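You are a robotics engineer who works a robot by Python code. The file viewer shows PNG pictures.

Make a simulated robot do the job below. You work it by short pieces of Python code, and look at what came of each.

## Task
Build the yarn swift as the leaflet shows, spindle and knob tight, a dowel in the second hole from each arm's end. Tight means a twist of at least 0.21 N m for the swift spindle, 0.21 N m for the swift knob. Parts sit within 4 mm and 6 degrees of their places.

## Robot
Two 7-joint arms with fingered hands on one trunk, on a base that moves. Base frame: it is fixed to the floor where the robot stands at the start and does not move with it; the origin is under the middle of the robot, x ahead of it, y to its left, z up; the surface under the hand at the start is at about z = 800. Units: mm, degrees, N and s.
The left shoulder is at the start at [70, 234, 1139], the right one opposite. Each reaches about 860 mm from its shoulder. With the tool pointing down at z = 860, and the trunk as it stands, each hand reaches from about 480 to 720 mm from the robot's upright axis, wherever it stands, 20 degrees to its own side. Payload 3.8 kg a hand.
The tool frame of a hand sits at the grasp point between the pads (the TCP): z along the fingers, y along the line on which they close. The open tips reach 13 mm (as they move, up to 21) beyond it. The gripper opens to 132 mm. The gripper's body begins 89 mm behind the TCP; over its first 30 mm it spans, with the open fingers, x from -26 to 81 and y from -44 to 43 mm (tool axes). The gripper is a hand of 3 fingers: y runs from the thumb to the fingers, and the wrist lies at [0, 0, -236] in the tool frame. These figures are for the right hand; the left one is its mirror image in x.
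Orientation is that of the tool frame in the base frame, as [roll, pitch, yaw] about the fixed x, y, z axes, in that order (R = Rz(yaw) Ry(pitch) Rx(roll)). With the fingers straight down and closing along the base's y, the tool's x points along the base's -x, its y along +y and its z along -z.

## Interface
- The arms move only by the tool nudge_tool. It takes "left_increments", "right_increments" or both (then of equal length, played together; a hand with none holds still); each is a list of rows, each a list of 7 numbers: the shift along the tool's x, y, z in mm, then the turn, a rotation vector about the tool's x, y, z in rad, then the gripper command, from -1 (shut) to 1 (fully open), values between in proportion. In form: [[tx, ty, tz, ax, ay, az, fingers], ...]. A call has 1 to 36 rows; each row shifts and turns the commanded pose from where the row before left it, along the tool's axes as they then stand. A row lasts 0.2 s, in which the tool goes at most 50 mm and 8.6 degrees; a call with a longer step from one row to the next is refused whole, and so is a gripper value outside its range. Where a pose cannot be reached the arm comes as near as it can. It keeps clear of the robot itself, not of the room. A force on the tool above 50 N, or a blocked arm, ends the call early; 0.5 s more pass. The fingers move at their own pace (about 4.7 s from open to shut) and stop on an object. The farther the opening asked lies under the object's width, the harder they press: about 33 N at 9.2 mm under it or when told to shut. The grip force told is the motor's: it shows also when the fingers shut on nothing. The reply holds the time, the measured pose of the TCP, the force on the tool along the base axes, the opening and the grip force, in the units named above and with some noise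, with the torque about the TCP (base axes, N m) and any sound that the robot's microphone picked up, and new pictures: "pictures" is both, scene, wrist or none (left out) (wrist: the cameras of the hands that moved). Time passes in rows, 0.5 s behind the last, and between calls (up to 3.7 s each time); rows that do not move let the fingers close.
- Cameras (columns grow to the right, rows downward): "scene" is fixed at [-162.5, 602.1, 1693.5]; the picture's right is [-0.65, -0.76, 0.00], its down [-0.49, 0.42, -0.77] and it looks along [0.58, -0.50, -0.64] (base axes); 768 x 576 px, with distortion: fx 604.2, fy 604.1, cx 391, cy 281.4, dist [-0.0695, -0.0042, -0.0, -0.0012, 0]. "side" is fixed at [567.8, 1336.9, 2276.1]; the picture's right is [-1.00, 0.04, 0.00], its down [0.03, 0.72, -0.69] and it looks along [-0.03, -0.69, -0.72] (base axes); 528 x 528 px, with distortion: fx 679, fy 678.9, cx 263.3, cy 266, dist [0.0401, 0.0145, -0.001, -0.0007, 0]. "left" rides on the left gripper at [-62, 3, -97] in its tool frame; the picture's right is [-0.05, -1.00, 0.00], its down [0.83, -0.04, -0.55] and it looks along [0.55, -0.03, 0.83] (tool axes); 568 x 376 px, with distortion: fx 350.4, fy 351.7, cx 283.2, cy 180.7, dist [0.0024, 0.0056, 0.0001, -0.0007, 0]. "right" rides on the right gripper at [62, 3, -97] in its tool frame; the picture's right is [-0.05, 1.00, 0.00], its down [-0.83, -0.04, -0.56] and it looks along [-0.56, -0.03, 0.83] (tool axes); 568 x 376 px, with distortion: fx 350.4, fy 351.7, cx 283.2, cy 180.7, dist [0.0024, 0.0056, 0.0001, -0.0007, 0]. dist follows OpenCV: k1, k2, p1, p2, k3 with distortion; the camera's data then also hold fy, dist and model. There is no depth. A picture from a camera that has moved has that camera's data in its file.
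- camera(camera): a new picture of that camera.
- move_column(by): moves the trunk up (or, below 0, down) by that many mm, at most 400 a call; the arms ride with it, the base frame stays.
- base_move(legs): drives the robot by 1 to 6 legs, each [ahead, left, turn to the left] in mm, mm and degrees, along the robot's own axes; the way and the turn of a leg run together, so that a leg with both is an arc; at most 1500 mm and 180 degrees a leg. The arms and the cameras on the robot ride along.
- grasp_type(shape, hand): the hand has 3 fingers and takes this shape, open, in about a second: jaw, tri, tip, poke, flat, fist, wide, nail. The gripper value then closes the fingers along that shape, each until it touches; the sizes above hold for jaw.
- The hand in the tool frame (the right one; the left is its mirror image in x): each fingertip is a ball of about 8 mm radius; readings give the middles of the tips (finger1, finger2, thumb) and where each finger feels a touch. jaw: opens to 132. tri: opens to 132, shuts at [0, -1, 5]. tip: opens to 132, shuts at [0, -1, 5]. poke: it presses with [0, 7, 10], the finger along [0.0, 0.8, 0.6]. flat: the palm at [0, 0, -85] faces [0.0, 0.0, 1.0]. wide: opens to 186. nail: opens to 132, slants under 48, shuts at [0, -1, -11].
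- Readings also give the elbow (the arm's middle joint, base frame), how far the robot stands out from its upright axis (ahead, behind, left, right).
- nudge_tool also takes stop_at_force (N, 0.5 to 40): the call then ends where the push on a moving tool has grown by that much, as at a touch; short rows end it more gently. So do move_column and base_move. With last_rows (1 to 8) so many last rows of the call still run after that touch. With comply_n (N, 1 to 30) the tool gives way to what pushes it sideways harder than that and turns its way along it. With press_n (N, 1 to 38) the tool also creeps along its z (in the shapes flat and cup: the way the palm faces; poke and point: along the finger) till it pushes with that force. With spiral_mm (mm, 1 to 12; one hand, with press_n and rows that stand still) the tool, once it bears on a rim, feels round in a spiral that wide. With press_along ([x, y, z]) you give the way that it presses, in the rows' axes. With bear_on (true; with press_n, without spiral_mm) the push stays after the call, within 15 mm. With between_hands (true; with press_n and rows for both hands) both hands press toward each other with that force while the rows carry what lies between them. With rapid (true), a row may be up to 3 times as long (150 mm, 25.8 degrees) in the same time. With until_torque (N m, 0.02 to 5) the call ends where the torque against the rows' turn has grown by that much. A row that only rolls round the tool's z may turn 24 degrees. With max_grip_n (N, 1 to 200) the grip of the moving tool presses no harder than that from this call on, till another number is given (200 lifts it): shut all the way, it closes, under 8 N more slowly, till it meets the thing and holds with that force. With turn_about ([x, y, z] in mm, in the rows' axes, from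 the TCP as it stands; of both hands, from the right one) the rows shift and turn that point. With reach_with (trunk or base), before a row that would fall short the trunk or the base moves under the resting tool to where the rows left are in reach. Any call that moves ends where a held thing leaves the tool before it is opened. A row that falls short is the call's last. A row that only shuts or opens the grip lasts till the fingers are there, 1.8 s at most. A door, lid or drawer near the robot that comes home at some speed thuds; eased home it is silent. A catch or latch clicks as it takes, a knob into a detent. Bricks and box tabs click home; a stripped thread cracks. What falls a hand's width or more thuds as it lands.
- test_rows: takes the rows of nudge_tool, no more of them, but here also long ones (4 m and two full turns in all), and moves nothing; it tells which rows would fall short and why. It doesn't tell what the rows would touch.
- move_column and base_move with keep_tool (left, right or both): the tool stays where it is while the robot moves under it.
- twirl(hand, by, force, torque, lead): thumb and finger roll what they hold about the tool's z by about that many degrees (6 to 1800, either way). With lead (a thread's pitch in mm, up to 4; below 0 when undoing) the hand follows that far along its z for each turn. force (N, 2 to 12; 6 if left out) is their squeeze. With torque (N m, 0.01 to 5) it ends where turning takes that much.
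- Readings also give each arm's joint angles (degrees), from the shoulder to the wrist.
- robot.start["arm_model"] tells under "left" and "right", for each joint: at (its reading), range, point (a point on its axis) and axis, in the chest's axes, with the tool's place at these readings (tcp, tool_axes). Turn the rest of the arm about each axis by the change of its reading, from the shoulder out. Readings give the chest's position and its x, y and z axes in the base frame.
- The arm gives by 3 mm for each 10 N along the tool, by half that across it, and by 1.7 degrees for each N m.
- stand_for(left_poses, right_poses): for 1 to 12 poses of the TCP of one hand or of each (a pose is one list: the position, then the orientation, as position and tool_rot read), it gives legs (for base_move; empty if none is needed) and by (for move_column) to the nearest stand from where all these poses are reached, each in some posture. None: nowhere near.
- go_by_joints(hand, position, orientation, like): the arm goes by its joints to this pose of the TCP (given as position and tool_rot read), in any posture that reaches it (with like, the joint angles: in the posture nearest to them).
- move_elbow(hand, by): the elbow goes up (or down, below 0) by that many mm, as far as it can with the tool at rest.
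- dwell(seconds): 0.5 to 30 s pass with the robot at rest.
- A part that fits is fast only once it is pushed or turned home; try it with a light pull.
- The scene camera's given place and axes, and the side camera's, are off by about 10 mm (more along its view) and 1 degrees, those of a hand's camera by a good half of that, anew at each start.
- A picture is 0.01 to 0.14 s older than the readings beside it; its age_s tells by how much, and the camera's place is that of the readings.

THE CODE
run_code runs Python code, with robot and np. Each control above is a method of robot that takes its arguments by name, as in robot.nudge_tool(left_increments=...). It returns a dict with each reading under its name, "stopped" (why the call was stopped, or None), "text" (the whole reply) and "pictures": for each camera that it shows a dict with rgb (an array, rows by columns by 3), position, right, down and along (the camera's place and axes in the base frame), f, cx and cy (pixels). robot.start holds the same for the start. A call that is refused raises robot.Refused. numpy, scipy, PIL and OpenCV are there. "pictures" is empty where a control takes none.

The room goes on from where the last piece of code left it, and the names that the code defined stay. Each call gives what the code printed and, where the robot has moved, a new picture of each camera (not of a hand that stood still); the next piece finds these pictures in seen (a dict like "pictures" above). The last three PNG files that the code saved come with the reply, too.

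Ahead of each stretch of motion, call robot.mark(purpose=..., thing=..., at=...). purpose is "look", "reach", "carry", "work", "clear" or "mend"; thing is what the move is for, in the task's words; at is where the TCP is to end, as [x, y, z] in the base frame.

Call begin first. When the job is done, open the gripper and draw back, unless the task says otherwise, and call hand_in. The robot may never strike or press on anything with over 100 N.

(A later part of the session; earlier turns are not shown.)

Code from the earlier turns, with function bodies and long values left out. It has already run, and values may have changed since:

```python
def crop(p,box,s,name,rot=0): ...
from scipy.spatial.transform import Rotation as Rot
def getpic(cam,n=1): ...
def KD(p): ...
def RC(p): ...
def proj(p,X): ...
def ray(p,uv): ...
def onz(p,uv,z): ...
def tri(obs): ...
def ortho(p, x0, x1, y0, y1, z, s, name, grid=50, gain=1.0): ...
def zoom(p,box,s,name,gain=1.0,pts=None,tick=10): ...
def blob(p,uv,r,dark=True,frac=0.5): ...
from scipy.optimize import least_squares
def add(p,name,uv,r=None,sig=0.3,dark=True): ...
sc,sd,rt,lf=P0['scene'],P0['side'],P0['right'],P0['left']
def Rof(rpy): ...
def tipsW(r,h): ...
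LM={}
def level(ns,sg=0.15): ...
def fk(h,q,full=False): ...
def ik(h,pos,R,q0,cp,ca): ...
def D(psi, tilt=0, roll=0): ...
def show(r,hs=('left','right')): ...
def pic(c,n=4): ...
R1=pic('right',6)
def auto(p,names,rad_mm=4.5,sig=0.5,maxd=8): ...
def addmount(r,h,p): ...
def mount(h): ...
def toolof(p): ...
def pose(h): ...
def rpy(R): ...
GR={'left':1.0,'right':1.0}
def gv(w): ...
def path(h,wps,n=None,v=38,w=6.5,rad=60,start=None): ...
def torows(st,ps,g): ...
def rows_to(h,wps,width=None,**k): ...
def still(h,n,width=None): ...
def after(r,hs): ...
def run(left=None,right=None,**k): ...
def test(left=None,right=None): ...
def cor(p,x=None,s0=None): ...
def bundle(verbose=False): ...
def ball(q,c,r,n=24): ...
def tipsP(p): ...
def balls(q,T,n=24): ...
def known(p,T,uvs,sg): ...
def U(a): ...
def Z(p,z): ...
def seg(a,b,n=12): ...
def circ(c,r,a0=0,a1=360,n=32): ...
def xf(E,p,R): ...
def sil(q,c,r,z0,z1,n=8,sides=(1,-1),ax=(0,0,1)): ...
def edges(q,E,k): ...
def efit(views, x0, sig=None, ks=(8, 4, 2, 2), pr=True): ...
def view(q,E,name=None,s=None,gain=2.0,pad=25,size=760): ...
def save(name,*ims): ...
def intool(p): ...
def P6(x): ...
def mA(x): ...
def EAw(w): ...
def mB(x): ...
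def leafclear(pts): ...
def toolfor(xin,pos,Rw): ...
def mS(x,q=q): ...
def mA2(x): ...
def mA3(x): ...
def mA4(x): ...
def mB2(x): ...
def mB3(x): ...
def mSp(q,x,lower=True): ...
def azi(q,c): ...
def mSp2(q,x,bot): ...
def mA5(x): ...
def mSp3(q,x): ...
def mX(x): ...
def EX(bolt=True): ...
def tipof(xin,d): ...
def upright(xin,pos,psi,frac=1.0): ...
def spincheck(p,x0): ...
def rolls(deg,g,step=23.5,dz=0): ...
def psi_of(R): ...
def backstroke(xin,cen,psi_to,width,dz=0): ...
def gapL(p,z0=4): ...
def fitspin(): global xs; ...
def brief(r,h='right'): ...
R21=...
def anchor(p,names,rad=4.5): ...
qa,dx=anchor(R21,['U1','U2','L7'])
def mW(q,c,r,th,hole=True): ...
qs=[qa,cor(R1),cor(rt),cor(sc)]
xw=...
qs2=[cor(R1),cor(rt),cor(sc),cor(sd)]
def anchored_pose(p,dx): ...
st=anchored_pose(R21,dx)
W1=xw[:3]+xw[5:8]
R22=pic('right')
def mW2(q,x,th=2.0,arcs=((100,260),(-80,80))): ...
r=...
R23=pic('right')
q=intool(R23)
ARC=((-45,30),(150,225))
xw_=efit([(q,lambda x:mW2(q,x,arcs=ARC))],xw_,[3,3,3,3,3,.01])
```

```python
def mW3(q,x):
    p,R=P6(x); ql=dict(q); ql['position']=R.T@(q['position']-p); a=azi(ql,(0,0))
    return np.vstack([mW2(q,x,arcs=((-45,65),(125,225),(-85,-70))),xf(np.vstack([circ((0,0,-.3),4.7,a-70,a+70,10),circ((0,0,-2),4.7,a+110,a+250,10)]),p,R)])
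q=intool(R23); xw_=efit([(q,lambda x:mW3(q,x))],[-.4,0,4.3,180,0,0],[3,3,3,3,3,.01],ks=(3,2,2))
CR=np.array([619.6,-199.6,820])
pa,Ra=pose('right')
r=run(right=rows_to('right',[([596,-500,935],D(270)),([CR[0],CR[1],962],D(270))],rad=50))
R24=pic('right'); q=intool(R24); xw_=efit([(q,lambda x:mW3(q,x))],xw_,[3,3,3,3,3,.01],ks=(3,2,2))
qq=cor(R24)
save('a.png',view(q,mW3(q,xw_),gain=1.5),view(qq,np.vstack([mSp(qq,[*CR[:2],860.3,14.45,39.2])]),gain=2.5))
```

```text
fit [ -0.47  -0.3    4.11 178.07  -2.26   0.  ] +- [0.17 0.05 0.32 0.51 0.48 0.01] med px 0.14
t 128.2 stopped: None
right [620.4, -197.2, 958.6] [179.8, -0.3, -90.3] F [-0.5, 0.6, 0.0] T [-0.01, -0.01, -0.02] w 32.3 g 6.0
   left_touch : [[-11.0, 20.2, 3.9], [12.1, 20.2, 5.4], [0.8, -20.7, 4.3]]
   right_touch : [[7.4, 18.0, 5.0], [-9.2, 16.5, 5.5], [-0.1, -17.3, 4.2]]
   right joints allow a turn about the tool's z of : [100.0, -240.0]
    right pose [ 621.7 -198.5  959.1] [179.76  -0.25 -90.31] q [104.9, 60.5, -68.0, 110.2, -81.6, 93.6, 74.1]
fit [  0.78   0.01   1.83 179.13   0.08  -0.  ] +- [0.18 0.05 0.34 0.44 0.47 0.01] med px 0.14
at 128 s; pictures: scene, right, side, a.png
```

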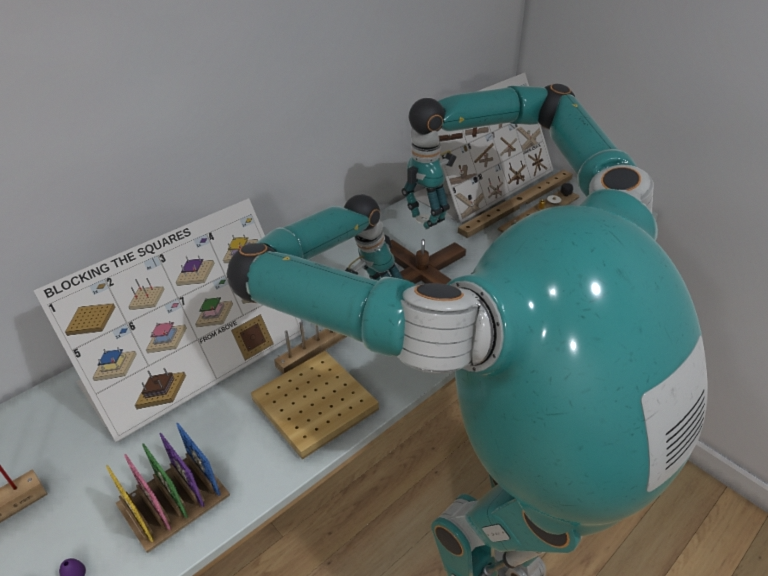

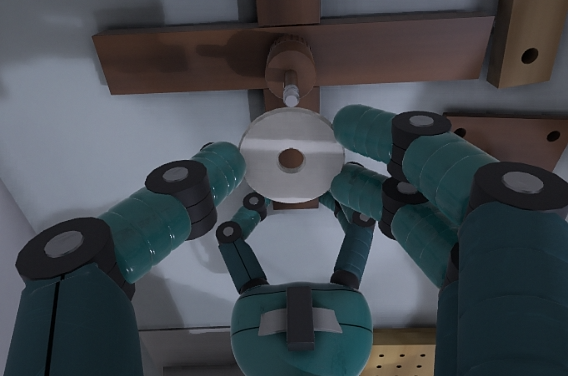

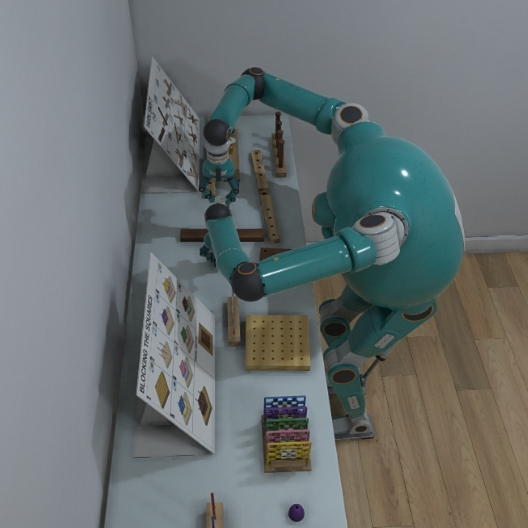

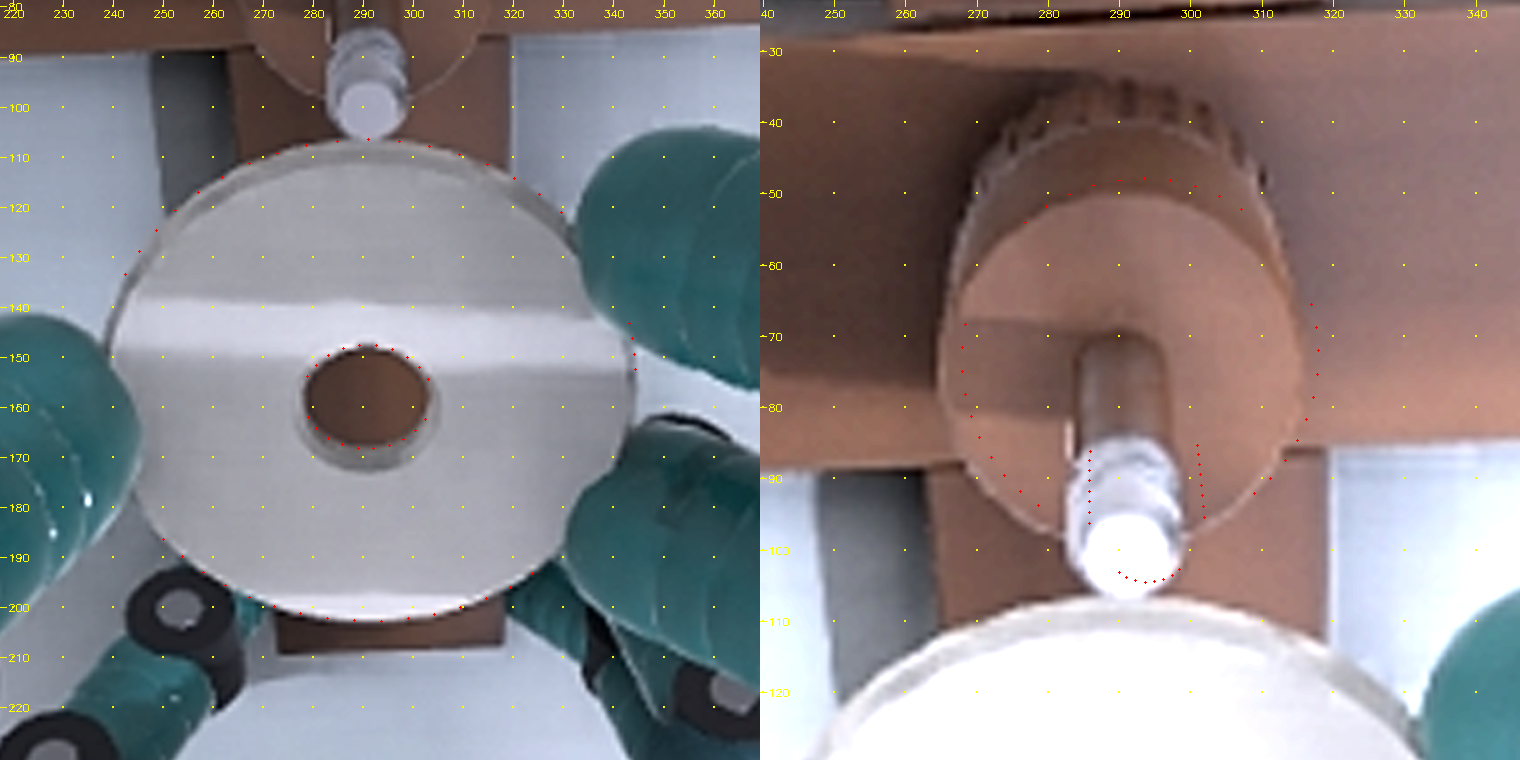

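```python
def EF(far=True,ends=True):
    E=[seg((22,s*20,0),(34,s*20,0),6) for s in(1,-1)]+[seg((20,s*25,0),(20,s*100,0)) for s in(1,-1)]
    if far: E+=[seg((-20,s*30,0),(-20,s*120,0)) for s in(1,-1)]
    if ends: E+=[seg((-18,s*130,0),(18,s*130,0),6) for s in(1,-1)]
    return np.vstack(E)
qq=cor(R24)
xc=efit([(qq,lambda x:xf(EF(),*P6(x)))],[621,-198.5,820,0,0,269],[3,3,1,.15,.15,2],ks=(5,2,2))
xst=efit([(qq,lambda x:mSp(qq,[x[0],x[1],xc[2]+40.3,14.45,39.2]))],xc[:2],ks=(3,2,2))
xtop=efit([(qq,lambda x:np.vstack([circ((x[0],x[1],xc[2]+79.5),3,0,360,20),sil(qq,(x[0],x[1],xc[2]),4,66,77)]))],xst,ks=(2,2))
def place(tin,pos,psi=270): R=D(psi); return np.array(pos)-R@np.array(tin),R
WIN=[-.2,-.15,6.3]
pT,RT_=place(WIN,[*xtop,xc[2]+79.5+2.5])
r=run(right=rows_to('right',[(pT+[0,0,22],RT_),(pT,None)],n=6,rad=8))
R25=pic('right'); qq=cor(R25)
xc2=efit([(qq,lambda x:xf(EF(),*P6(x)))],xc,[3,3,1,.15,.15,2],ks=(5,2,2))
a,R=toolof(R25); print('hole',a+R@WIN,'stud',xc2[:3]+[*(xtop-xc[:2]),79.5])
save('a.png',view(qq,xf(EF(),*P6(xc2))),view(qq,circ(xc2[:3]+[*(xtop-xc[:2]),79.5],3),gain=1.5))
```

```text
fit [ 621.05 -198.14  819.62    0.     -0.09  268.57] +- [0.08 0.06 0.15 0.08 0.14 0.04] med px 0.13
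fit [ 621.29 -198.49] +- [0.05 0.06] med px 0.19
fit [ 621.27 -198.43] +- [0.05 0.07] med px 0.14
t 129.8 stopped: None
right [618.3, -198.5, 908.7] [180.0, 0.2, -89.7] F [0.8, 0.4, -0.1] T [-0.06, -0.02, 0.01] w 32.3 g 6.5
   left_touch : [[-11.3, 19.9, 4.4], [12.1, 20.2, 5.0], [-0.3, -19.5, 4.2]]
   right_touch : [[8.3, 17.6, 4.8], [-8.0, 16.4, 5.4], [0.4, -16.4, 3.8]]
   right joints allow a turn about the tool's z of : [100.0, -240.0]
    right pose [ 620.2 -199.3  907.8] [-179.93    0.21  -89.73] q [101.0, 60.1, -71.6, 112.1, -86.9, 88.1, 74.3]
fit [ 620.76 -199.56  819.42   -0.16   -0.11  268.58] +- [0.07 0.05 0.1  0.06 0.13 0.03] med px 0.13
hole [ 620.38596166 -199.07658975  901.53390903] stud [ 620.98256072 -199.84463221  898.92459499]
at 130 s; pictures: scene, right, side, a.png
```

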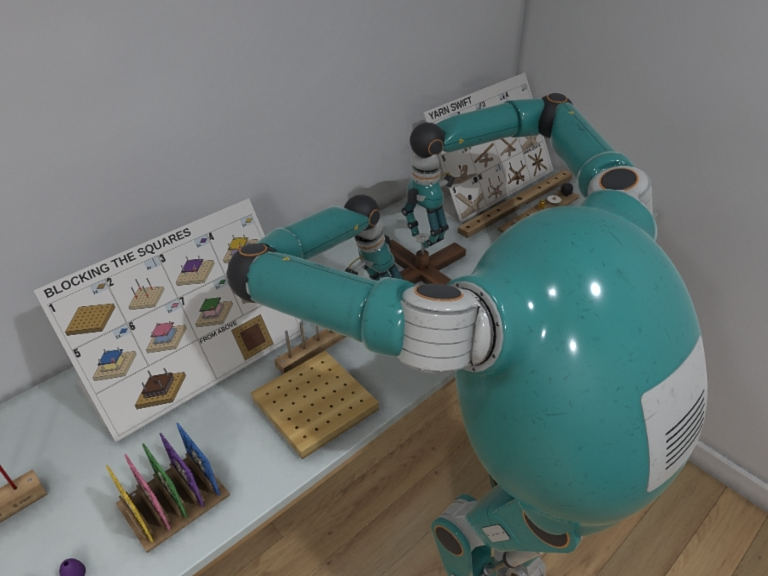

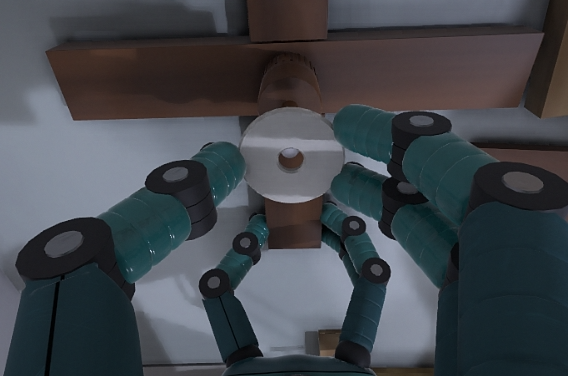

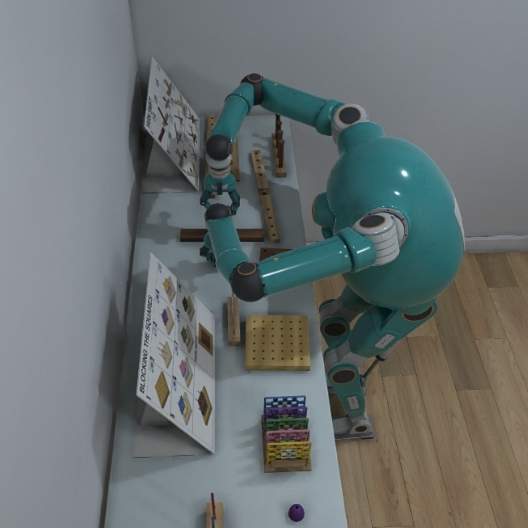

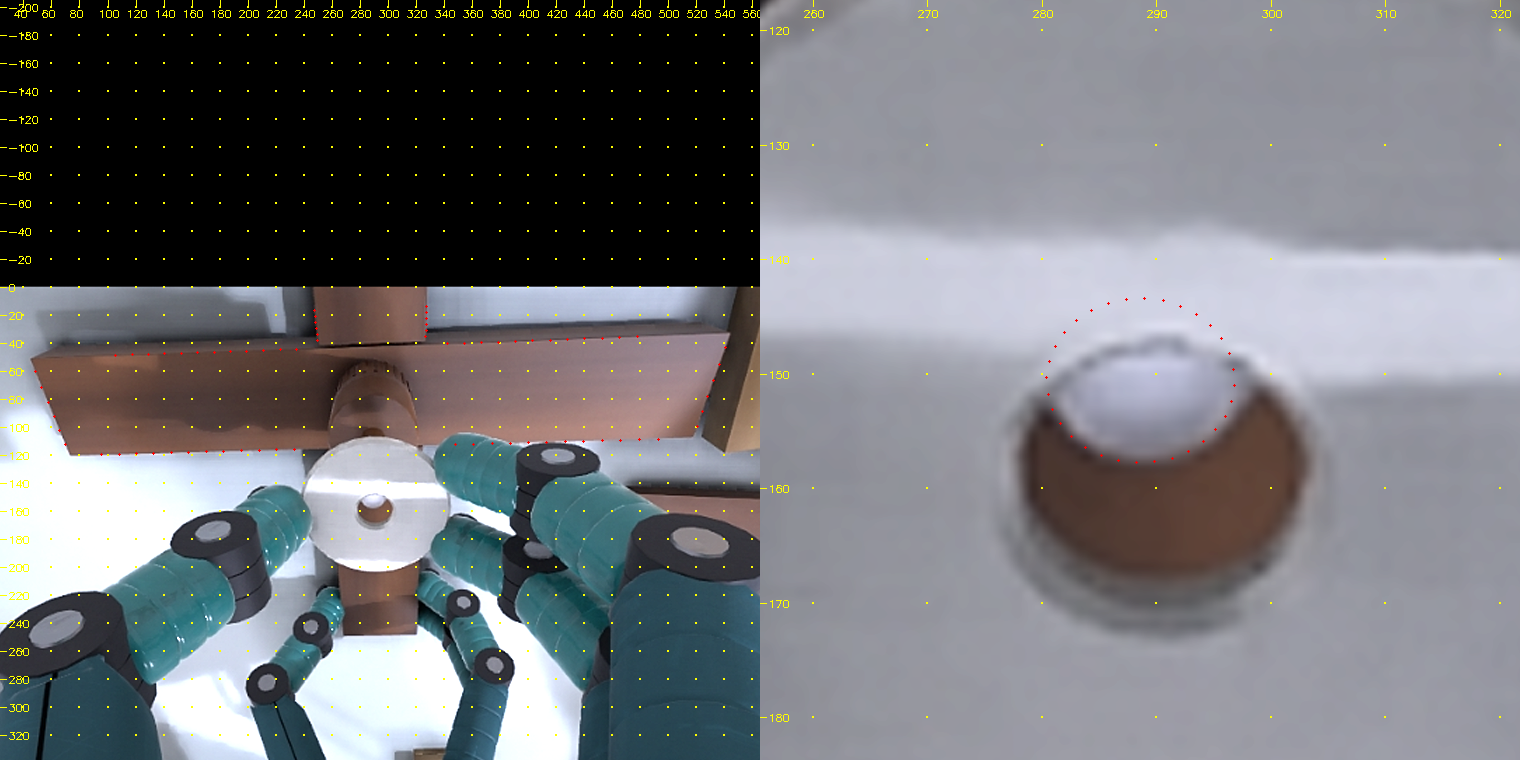

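```python
pa,Ra=pose('right')
r=run(right=torows((pa,Ra),[(pa+[.45,-.65,-dz],Ra) for dz in(1,3,6,10,15,20,25,30,35,39,41.3)],-1),stop_at_force=2.5)
R26=pic('right'); L26=pic('left')
a=zoom(R26,(220,90,360,260),4.5,None,gain=1.8); b=zoom(L26,(190,270,330,376),765/106,None,gain=2.); save('a.png',a[:760],b[:760])
```

```text
t 132.4 stopped: None
right [620.2, -198.1, 867.3] [180.0, 0.2, -89.7] F [-0.3, 0.2, 0.0] T [0.0, -0.03, -0.01] w 32.4 g 5.9
   left_touch : [[-10.8, 19.4, 3.8], [12.8, 19.3, 5.2], [0.0, -19.4, 3.9]]
   right_touch : [[7.6, 18.2, 4.6], [-8.2, 17.0, 5.5], [0.3, -16.8, 3.9]]
   right joints allow a turn about the tool's z of : [90.0, -240.0]
    right pose [ 619.8 -198.9  866.8] [-179.97    0.24  -89.65] q [97.0, 58.7, -73.7, 111.7, -91.7, 84.9, 74.3]
at 132 s; pictures: scene, right, side, a.png
```

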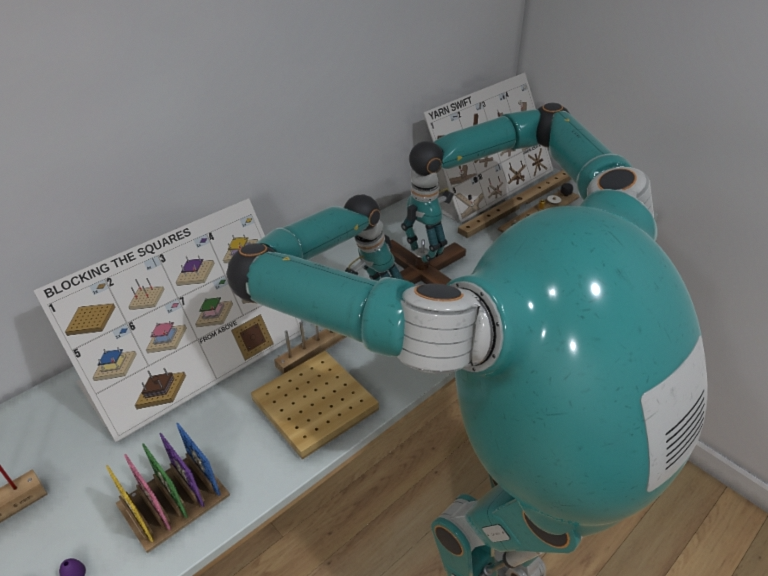

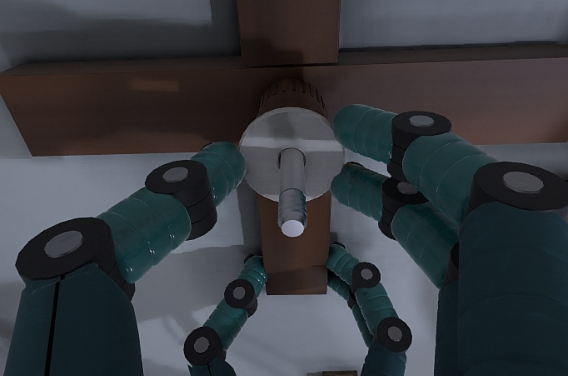

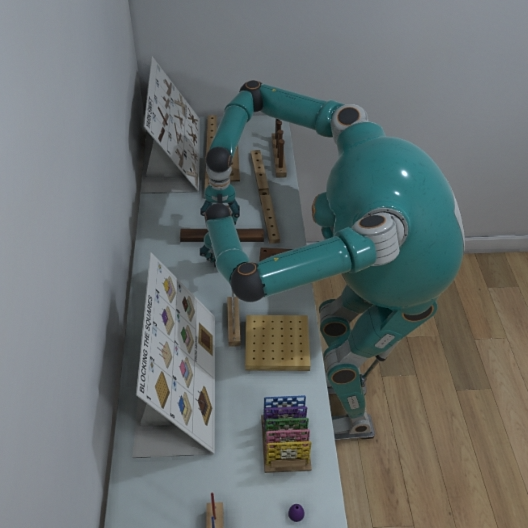

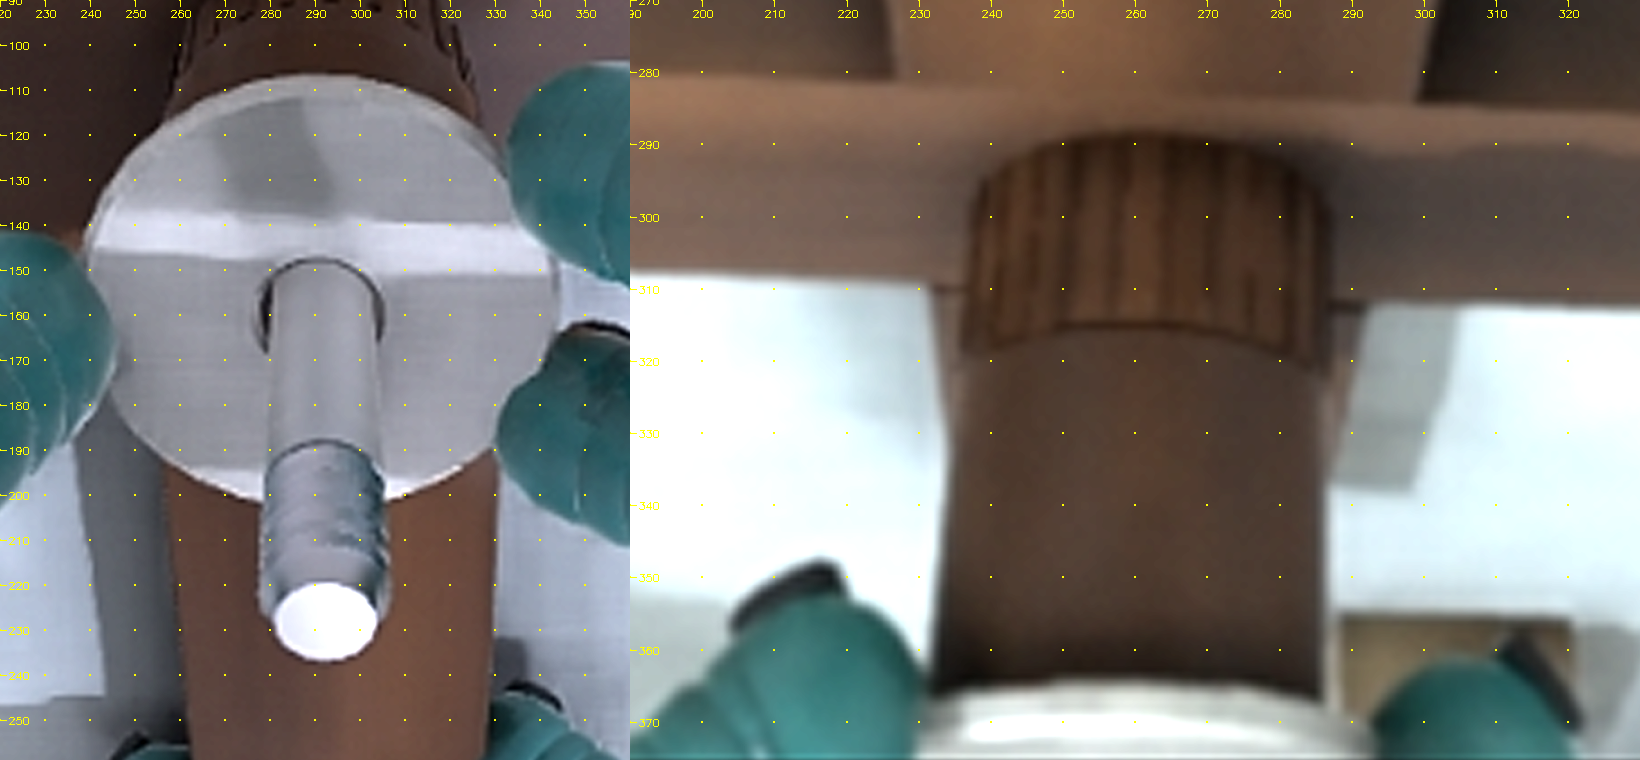

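```python
robot.mark(purpose='clear',thing='first washer',at=[620,-199,925])
r=run(right=[[0,0,.5,0,0,0,-1]]+still('right',1,43))
R27=pic('right',2); L27=pic('left',2)
pa,Ra=pose('right')
rr=rows_to('right',[(Z(pa,932),D(270)),([594,-580,920],None),([591,-623.8,880],None)],rad=25)
for i in range(4,len(rr)): rr[i][6]=gv(28)
GR['right']=gv(28)
if test(right=rr):
    robot.mark(purpose='reach',thing='brass bush',at=[591,-623.8,838])
    r=run(right=rr)
    R28=pic('right'); q=cor(R28); Bu=np.array([588.6,-623.8,840])
    save('a.png',view(q,np.vstack([circ(Bu,7.5),circ(Bu,4.5)]),gain=2.2))
```

```text
t 133.7 stopped: None
right [620.0, -198.5, 867.3] [-179.9, 0.2, -89.7] F [-0.2, 0.3, 0.9] T [0.01, -0.01, 0.02] w 42.4 g 0.1
   left_touch : [[-11.2, 20.1, 4.8], [12.0, 20.2, 5.5], [-0.1, -20.5, 4.3]]
   right joints allow a turn about the tool's z of : [90.0, -240.0]
    right pose [ 619.6 -199.3  866.8] [-179.95    0.24  -89.68] q [97.0, 58.8, -73.7, 111.8, -91.7, 84.8, 74.3]
every row is in reach
right fingertips at the last pose, as now bent (base frame): [[562.0, -636.0, 876.0], [562.0, -612.0, 876.0], [621.0, -624.0, 877.0]]
t 137.6 stopped: None
right [589.8, -624.6, 880.9] [179.7, 0.0, -90.3] F [0.3, -0.3, -0.1] T [0.03, -0.04, 0.0] w 28.9 g 0.0
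   left_touch : [[-11.4, 19.7, 4.0], [12.7, 19.7, 4.6], [0.1, -20.2, 4.2]]
   right joints allow a turn about the tool's z of : [160.0, -170.0]
    right pose [ 590.2 -624.1  881.4] [179.8   -0.01 -90.18] q [75.2, 105.9, -71.1, 91.3, -74.4, 72.7, 4.1]
at 138 s; pictures: scene, right, side, a.png
```

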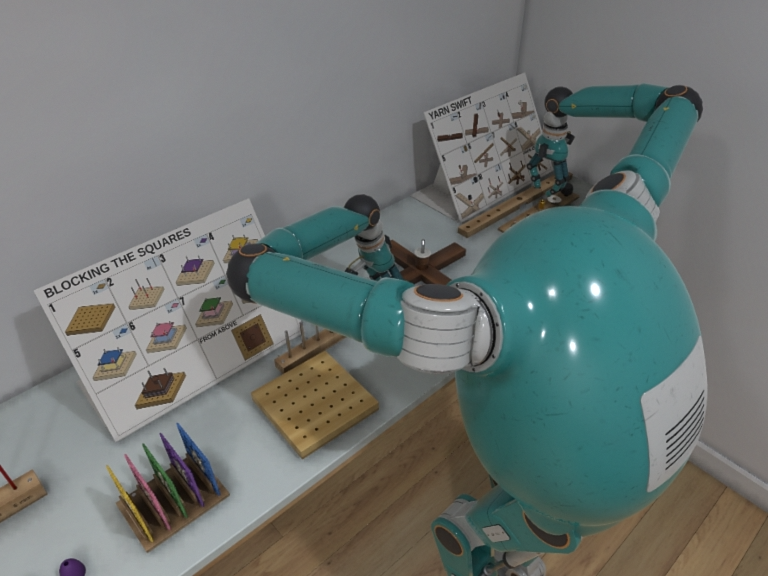

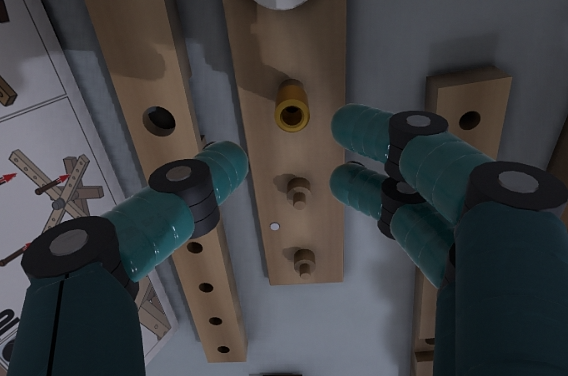

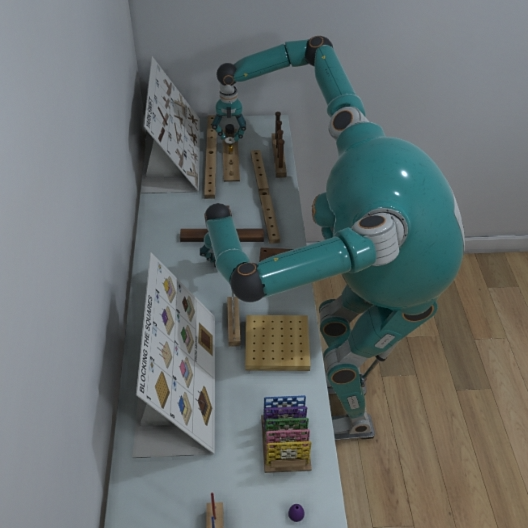

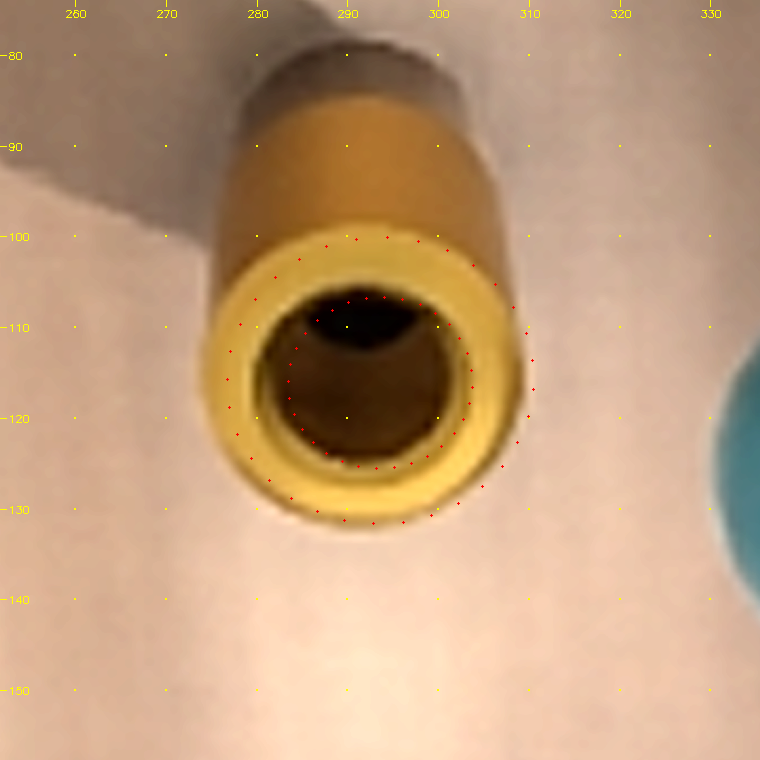

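```python
qa,dx=anchor(R28,['U1','U2','U3','L8'])
def mCyl(q,x,r,h,ch=.4,near=True,sides=True,bot=(-60,60),far=(100,260)):
    p,R=P6(x); ql=dict(q); ql['position']=R.T@(q['position']-p); a=azi(ql,(0,0))
    E=[circ((0,0,0),r-ch,a+far[0],a+far[1],16),circ((0,0,-h+ch),r,a+bot[0],a+bot[1],12)]
    if near: E.append(circ((0,0,-ch/2),r-ch/2,a-50,a+50,10))
    if sides: E.append(sil(ql,(0,0,0),r,-h+2,-1,6))
    return xf(np.vstack(E),p,R)
qs=[qa,cor(R1),cor(rt)]
xbu=efit([(q,(lambda x,q=q,i=i:mCyl(q,[*(x[:3]+x[5+3*i:8+3*i]),0,0,0],x[3],x[4],near=i==0))) for i,q in enumerate(qs)],[589.3,-623.8,839.5,8,20]+[0]*9,[3,3,3,1,3]+[.3]*9,ks=(3,2,2))
Bu=xbu[:3]+xbu[5:8]
st=anchored_pose(R28,dx)
r=run(right=rows_to('right',[([Bu[0]+2.3,Bu[1],858],D(270)),([Bu[0]+2.3,Bu[1],Bu[2]-3],None)],start=st,n=6,rad=8,width=26)); print(r['right_fingertips'])
R29=pic('right'); q=intool(R29)
xb_=efit([(q,lambda x:mCyl(q,x,xbu[3],xbu[4]))],[0,2.3,-3,180,0,0],[3,3,1,.3,.3,.01])
save('a.png',view(qa,mCyl(qa,[*Bu,0,0,0],xbu[3],xbu[4])),view(q,mCyl(q,xb_,xbu[3],xbu[4])))
```

```text
anchor [-0.35 -0.58  0.    0.02  0.   -0.  ] 0.24
fit [ 589.   -623.86  838.63    8.18   18.86    0.14    0.09    0.11    0.02   -0.02   -0.02   -0.16   -0.07   -0.1 ] +- [0.23 0.2  0.48 0.04 0.28 0.23 0.25 0.29 0.21 0.21 0.29 0.26 0.24 0.29] med px 0.14
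t 139.3 stopped: None
right [592.4, -623.2, 834.7] [180.0, -0.1, -89.8] F [0.2, 0.8, 0.4] T [0.04, 0.0, 0.02] w 26.4 g 0.0
   left_touch : [[-10.9, 20.0, 3.4], [11.5, 19.9, 5.4], [0.1, -19.5, 3.4]]
   right joints allow a turn about the tool's z of : [160.0, -170.0]
    right pose [ 593.3 -623.8  834.7] [179.88  -0.14 -89.69] q [76.5, 102.5, -79.1, 90.2, -75.5, 65.7, 4.0]
[[12.6, 21.2, 5.0], [-11.9, 20.8, 5.1], [0.0, -22.7, 3.1]]
fit [ -1.88   3.37  -1.01 180.02   0.28   0.  ] +- [0.2  0.05 0.36 0.23 0.2  0.01] med px 0.16
at 139 s; pictures: scene, right, side, a.png
```

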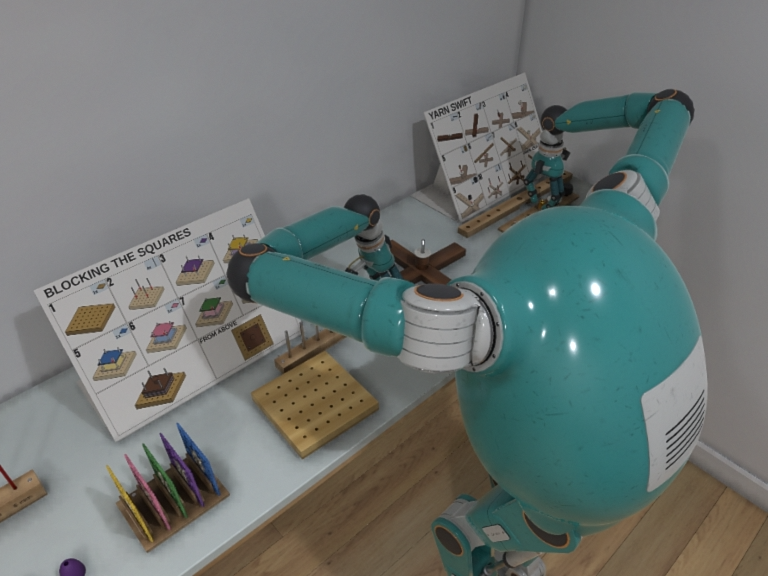

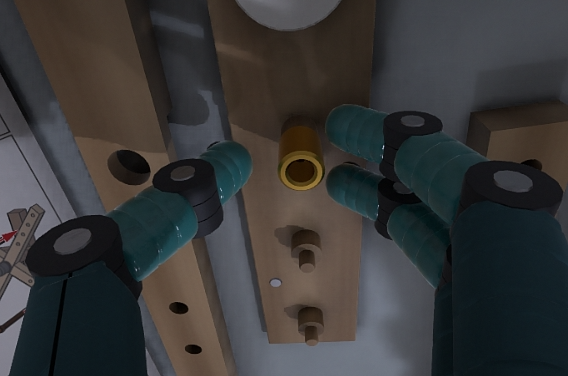

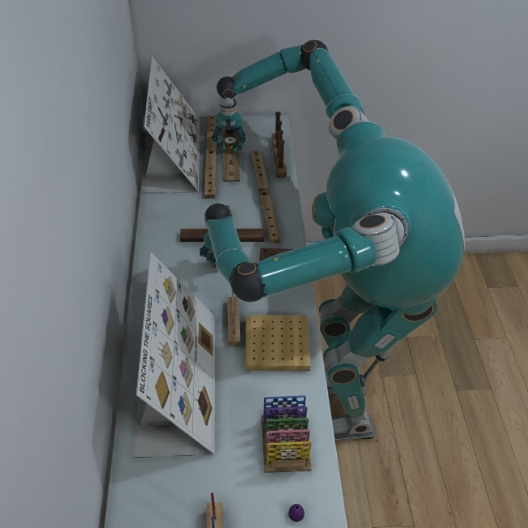

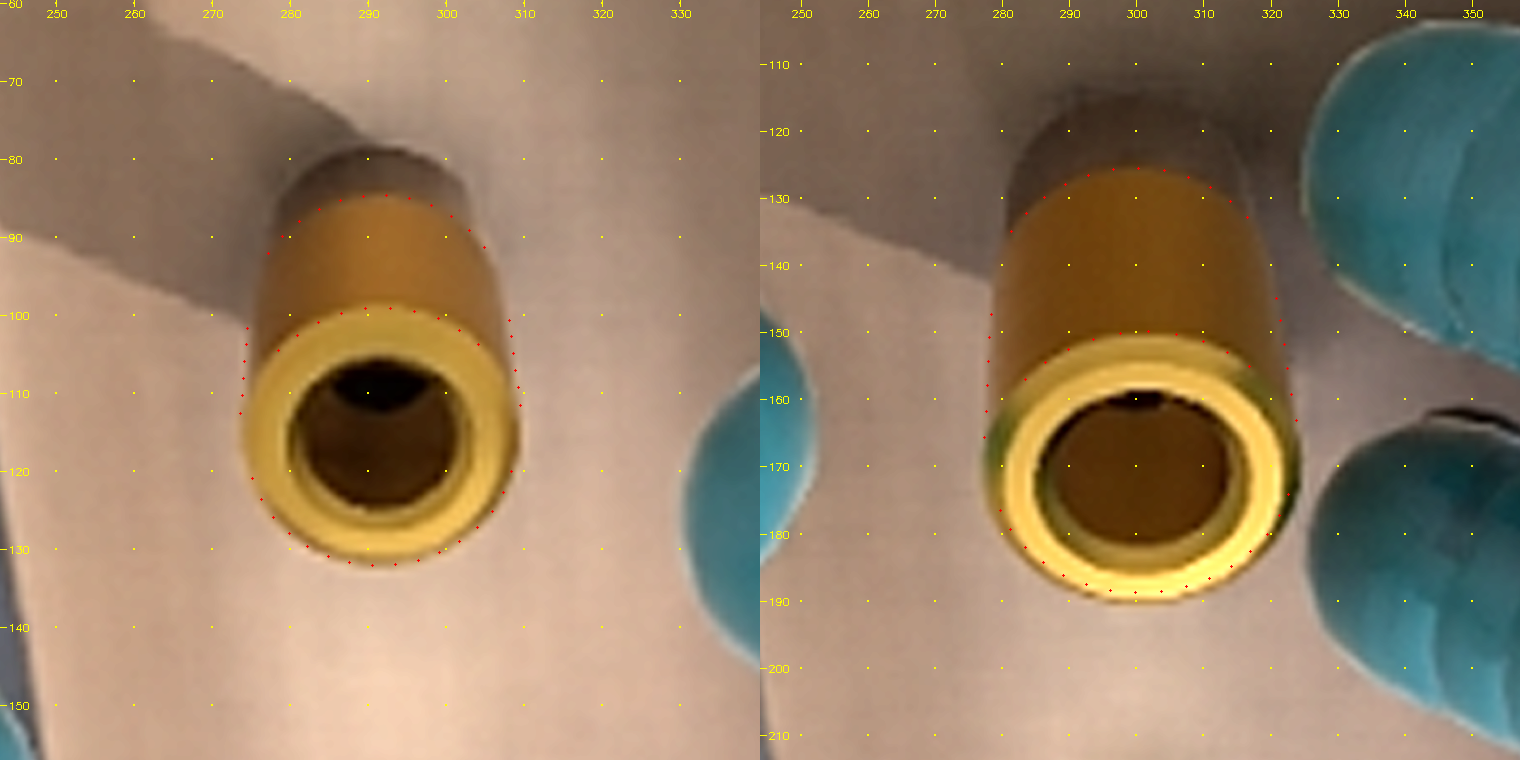

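```python
def mBu(q,x,h=20.3,held=False):
    p,R=P6(x); ql=dict(q); ql['position']=R.T@(q['position']-p); a=azi(ql,(0,0))
    E=[circ((0,0,-1),8,a+130,a+230,12),circ((0,0,-1),8,a-45,a+45,10),circ((0,0,-h+1),8,a-40,a+30,10),circ((0,0,0),5.2,a-50,a+50,8)]
    if not held: E.append(sil(ql,(0,0,0),8,-h+2,-1,6))
    return xf(np.vstack(E),p,R)
xb_=efit([(q,lambda x:mBu(q,x,x[6]))],[-.5,3.3,-4,180,0,0,20.3],[3,3,1,.3,.3,.01,1],ks=(3,2,2))
r=run(right=[[xb_[0]+.2,xb_[1]-2.3,0,0,0,0,gv(16)]]+still('right',3,0),max_grip_n=5); print(r['right_fingertips'])
R30=pic('right'); q=intool(R30)
xb_=efit([(q,lambda x:mBu(q,x,xb_[6],True))],[0,2.3,xb_[2],180,0,0],[3,3,1,3,3,.01],ks=(5,2,2))
save('a.png',view(q,mBu(q,xb_,20.3,True),pad=40))
```

```text
fit [ -1.36   3.35  -2.79 180.12   0.09  -0.    20.73] +- [0.23 0.05 0.38 0.23 0.26 0.01 0.26] med px 0.12
t 141.4 stopped: None
right [591.2, -622.8, 833.5] [180.0, -0.1, -89.8] F [-0.2, -0.5, 0.1] T [-0.01, 0.0, -0.02] w 5.8 g 4.0
   left_mean force : [-0.05, 0.34, 0.38]
   left_touch : [[-10.9, 20.3, 3.7], [12.2, 19.8, 4.9], [0.2, -20.3, 4.2]]
   right_mean force : [-1.05, -0.02, -0.14]
   right_touch : [[8.0, 5.8, 6.4], [-5.3, 5.9, 4.8], [1.0, -6.2, 3.9]]
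   right joints allow a turn about the tool's z of : [160.0, -170.0]
    right pose [ 591.9 -621.9  833.6] [179.99  -0.01 -89.74] q [76.4, 102.8, -79.1, 90.7, -75.5, 65.5, 4.3]
[[11.8, 9.9, 6.5], [-12.0, 8.0, 4.6], [0.5, -12.5, 3.8]]
fit [ -0.76   1.57  -1.8  170.39   3.61  -0.  ] +- [0.34 0.08 0.58 0.91 0.4  0.01] med px 0.14
at 141 s; pictures: scene, right, side, a.png
```

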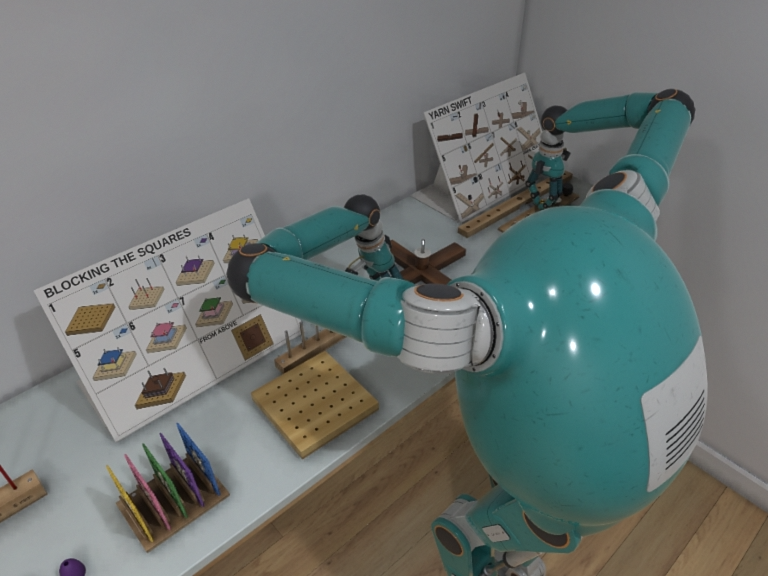

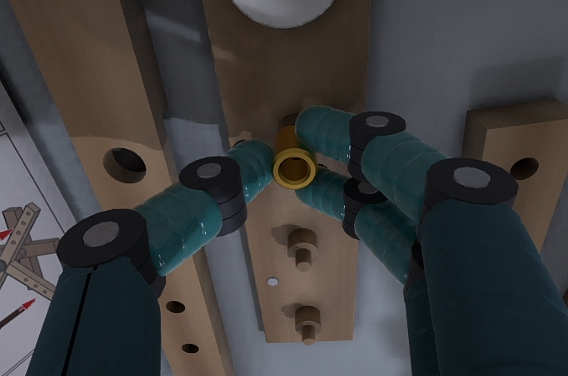

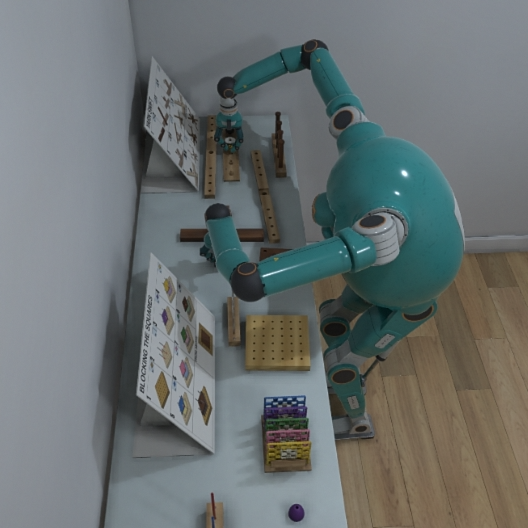

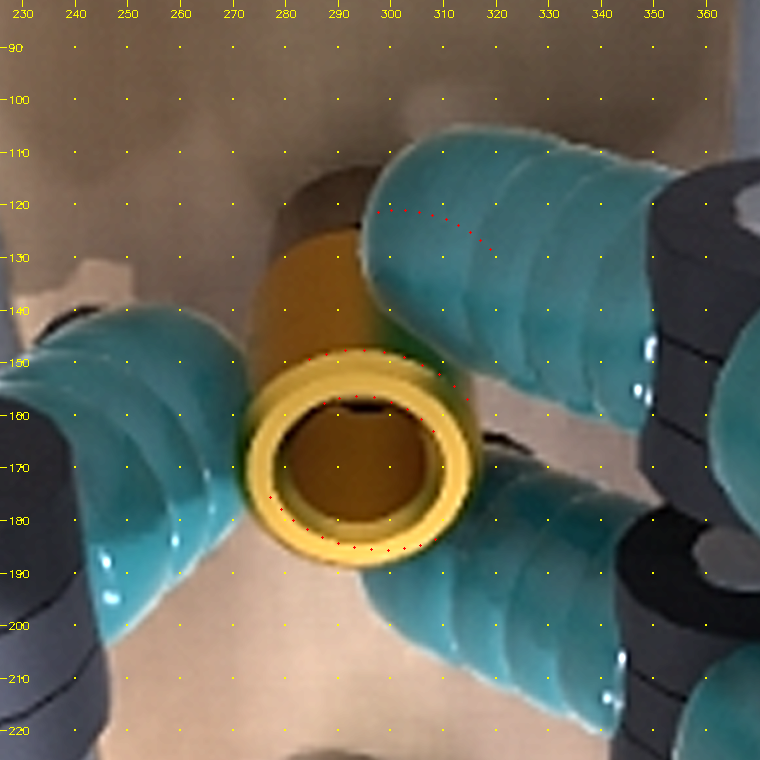

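```python
def mBu(q,x,h=20.5):
    p,R=P6(x); ql=dict(q); ql['position']=R.T@(q['position']-p); a=azi(ql,(0,0))
    E=[circ((0,0,-1),8,a+110,a+250,14),circ((0,0,-1),8,a-15,a+55,10),circ((0,0,-h+1),8,a+5,a+60,10),circ((0,0,0),5.2,a-70,a+70,10),sil(ql,(0,0,0),8,-h+2,-12,5,sides=(1,))]
    return xf(np.vstack(E),p,R)
xb_=efit([(q,lambda x:mBu(q,x))],[0,1,-4,180,0,0],[1,3,1,3,3,.01],ks=(3,2,2)); im0=view(q,mBu(q,xb_),pad=25)
robot.mark(purpose='carry',thing='brass bush',at=[622,-199,880])
pa,Ra=pose('right')
r=run(right=torows((pa,Ra),[(pa+[-.6,0,dz],Ra) for dz in(2,6,11,17,24)],-1),stop_at_force=4)
if r['right_grip_force']>2 and r['right_width']>2:
    r=run(right=rows_to('right',[([596,-560,935],D(270)),([622,-199,950],D(270))],rad=50))
R31=pic('right'); q=intool(R31)
xb_=efit([(q,lambda x:mBu(q,x))],[-.2,2.3,xb_[2],180,0,0],[.5,3,1,3,3,.01],ks=(4,2,2))
save('a.png',im0,view(q,mBu(q,xb_),pad=25))
```

```text
fit [ -0.32   1.06  -3.06 179.69  -1.32   0.  ] +- [0.23 0.06 0.39 0.38 0.28 0.01] med px 0.15
t 142.9 stopped: None
right [590.9, -622.5, 859.2] [180.0, -0.1, -89.8] F [0.2, 0.0, 0.1] T [0.01, 0.03, 0.03] w 5.2 g 5.2
   left_touch : [[-10.6, 20.4, 4.5], [12.4, 20.1, 4.5], [-0.7, -19.9, 4.0]]
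   right_touch : [[6.6, 6.1, 6.1], [-6.2, 6.2, 4.8], [1.4, -5.6, 4.1]]
   right joints allow a turn about the tool's z of : [160.0, -170.0]
    right pose [ 592.  -622.   860.4] [179.95   0.01 -89.8 ] q [77.9, 104.5, -77.3, 91.5, -75.0, 68.9, 4.2]
t 146.7 stopped: None
right [622.6, -199.7, 947.9] [180.0, -0.1, -90.2] F [0.3, 1.1, -0.4] T [-0.02, -0.01, 0.01] w 5.2 g 4.8
   left_touch : [[-10.7, 19.9, 3.7], [12.7, 20.3, 4.7], [0.6, -20.1, 3.6]]
   right_touch : [[7.3, 6.0, 5.8], [-6.1, 6.3, 5.2], [1.4, -5.6, 3.9]]
   right joints allow a turn about the tool's z of : [100.0, -240.0]
    right pose [ 622.2 -199.3  948.2] [-179.94   -0.25  -90.27] q [104.2, 60.6, -69.1, 110.7, -82.9, 92.1, 74.0]
fit [ -0.23   1.77  -3.06 182.39  -1.7    0.  ] +- [0.25 0.09 0.4  0.47 0.33 0.01] med px 0.19
at 147 s; pictures: scene, right, side, a.png
```

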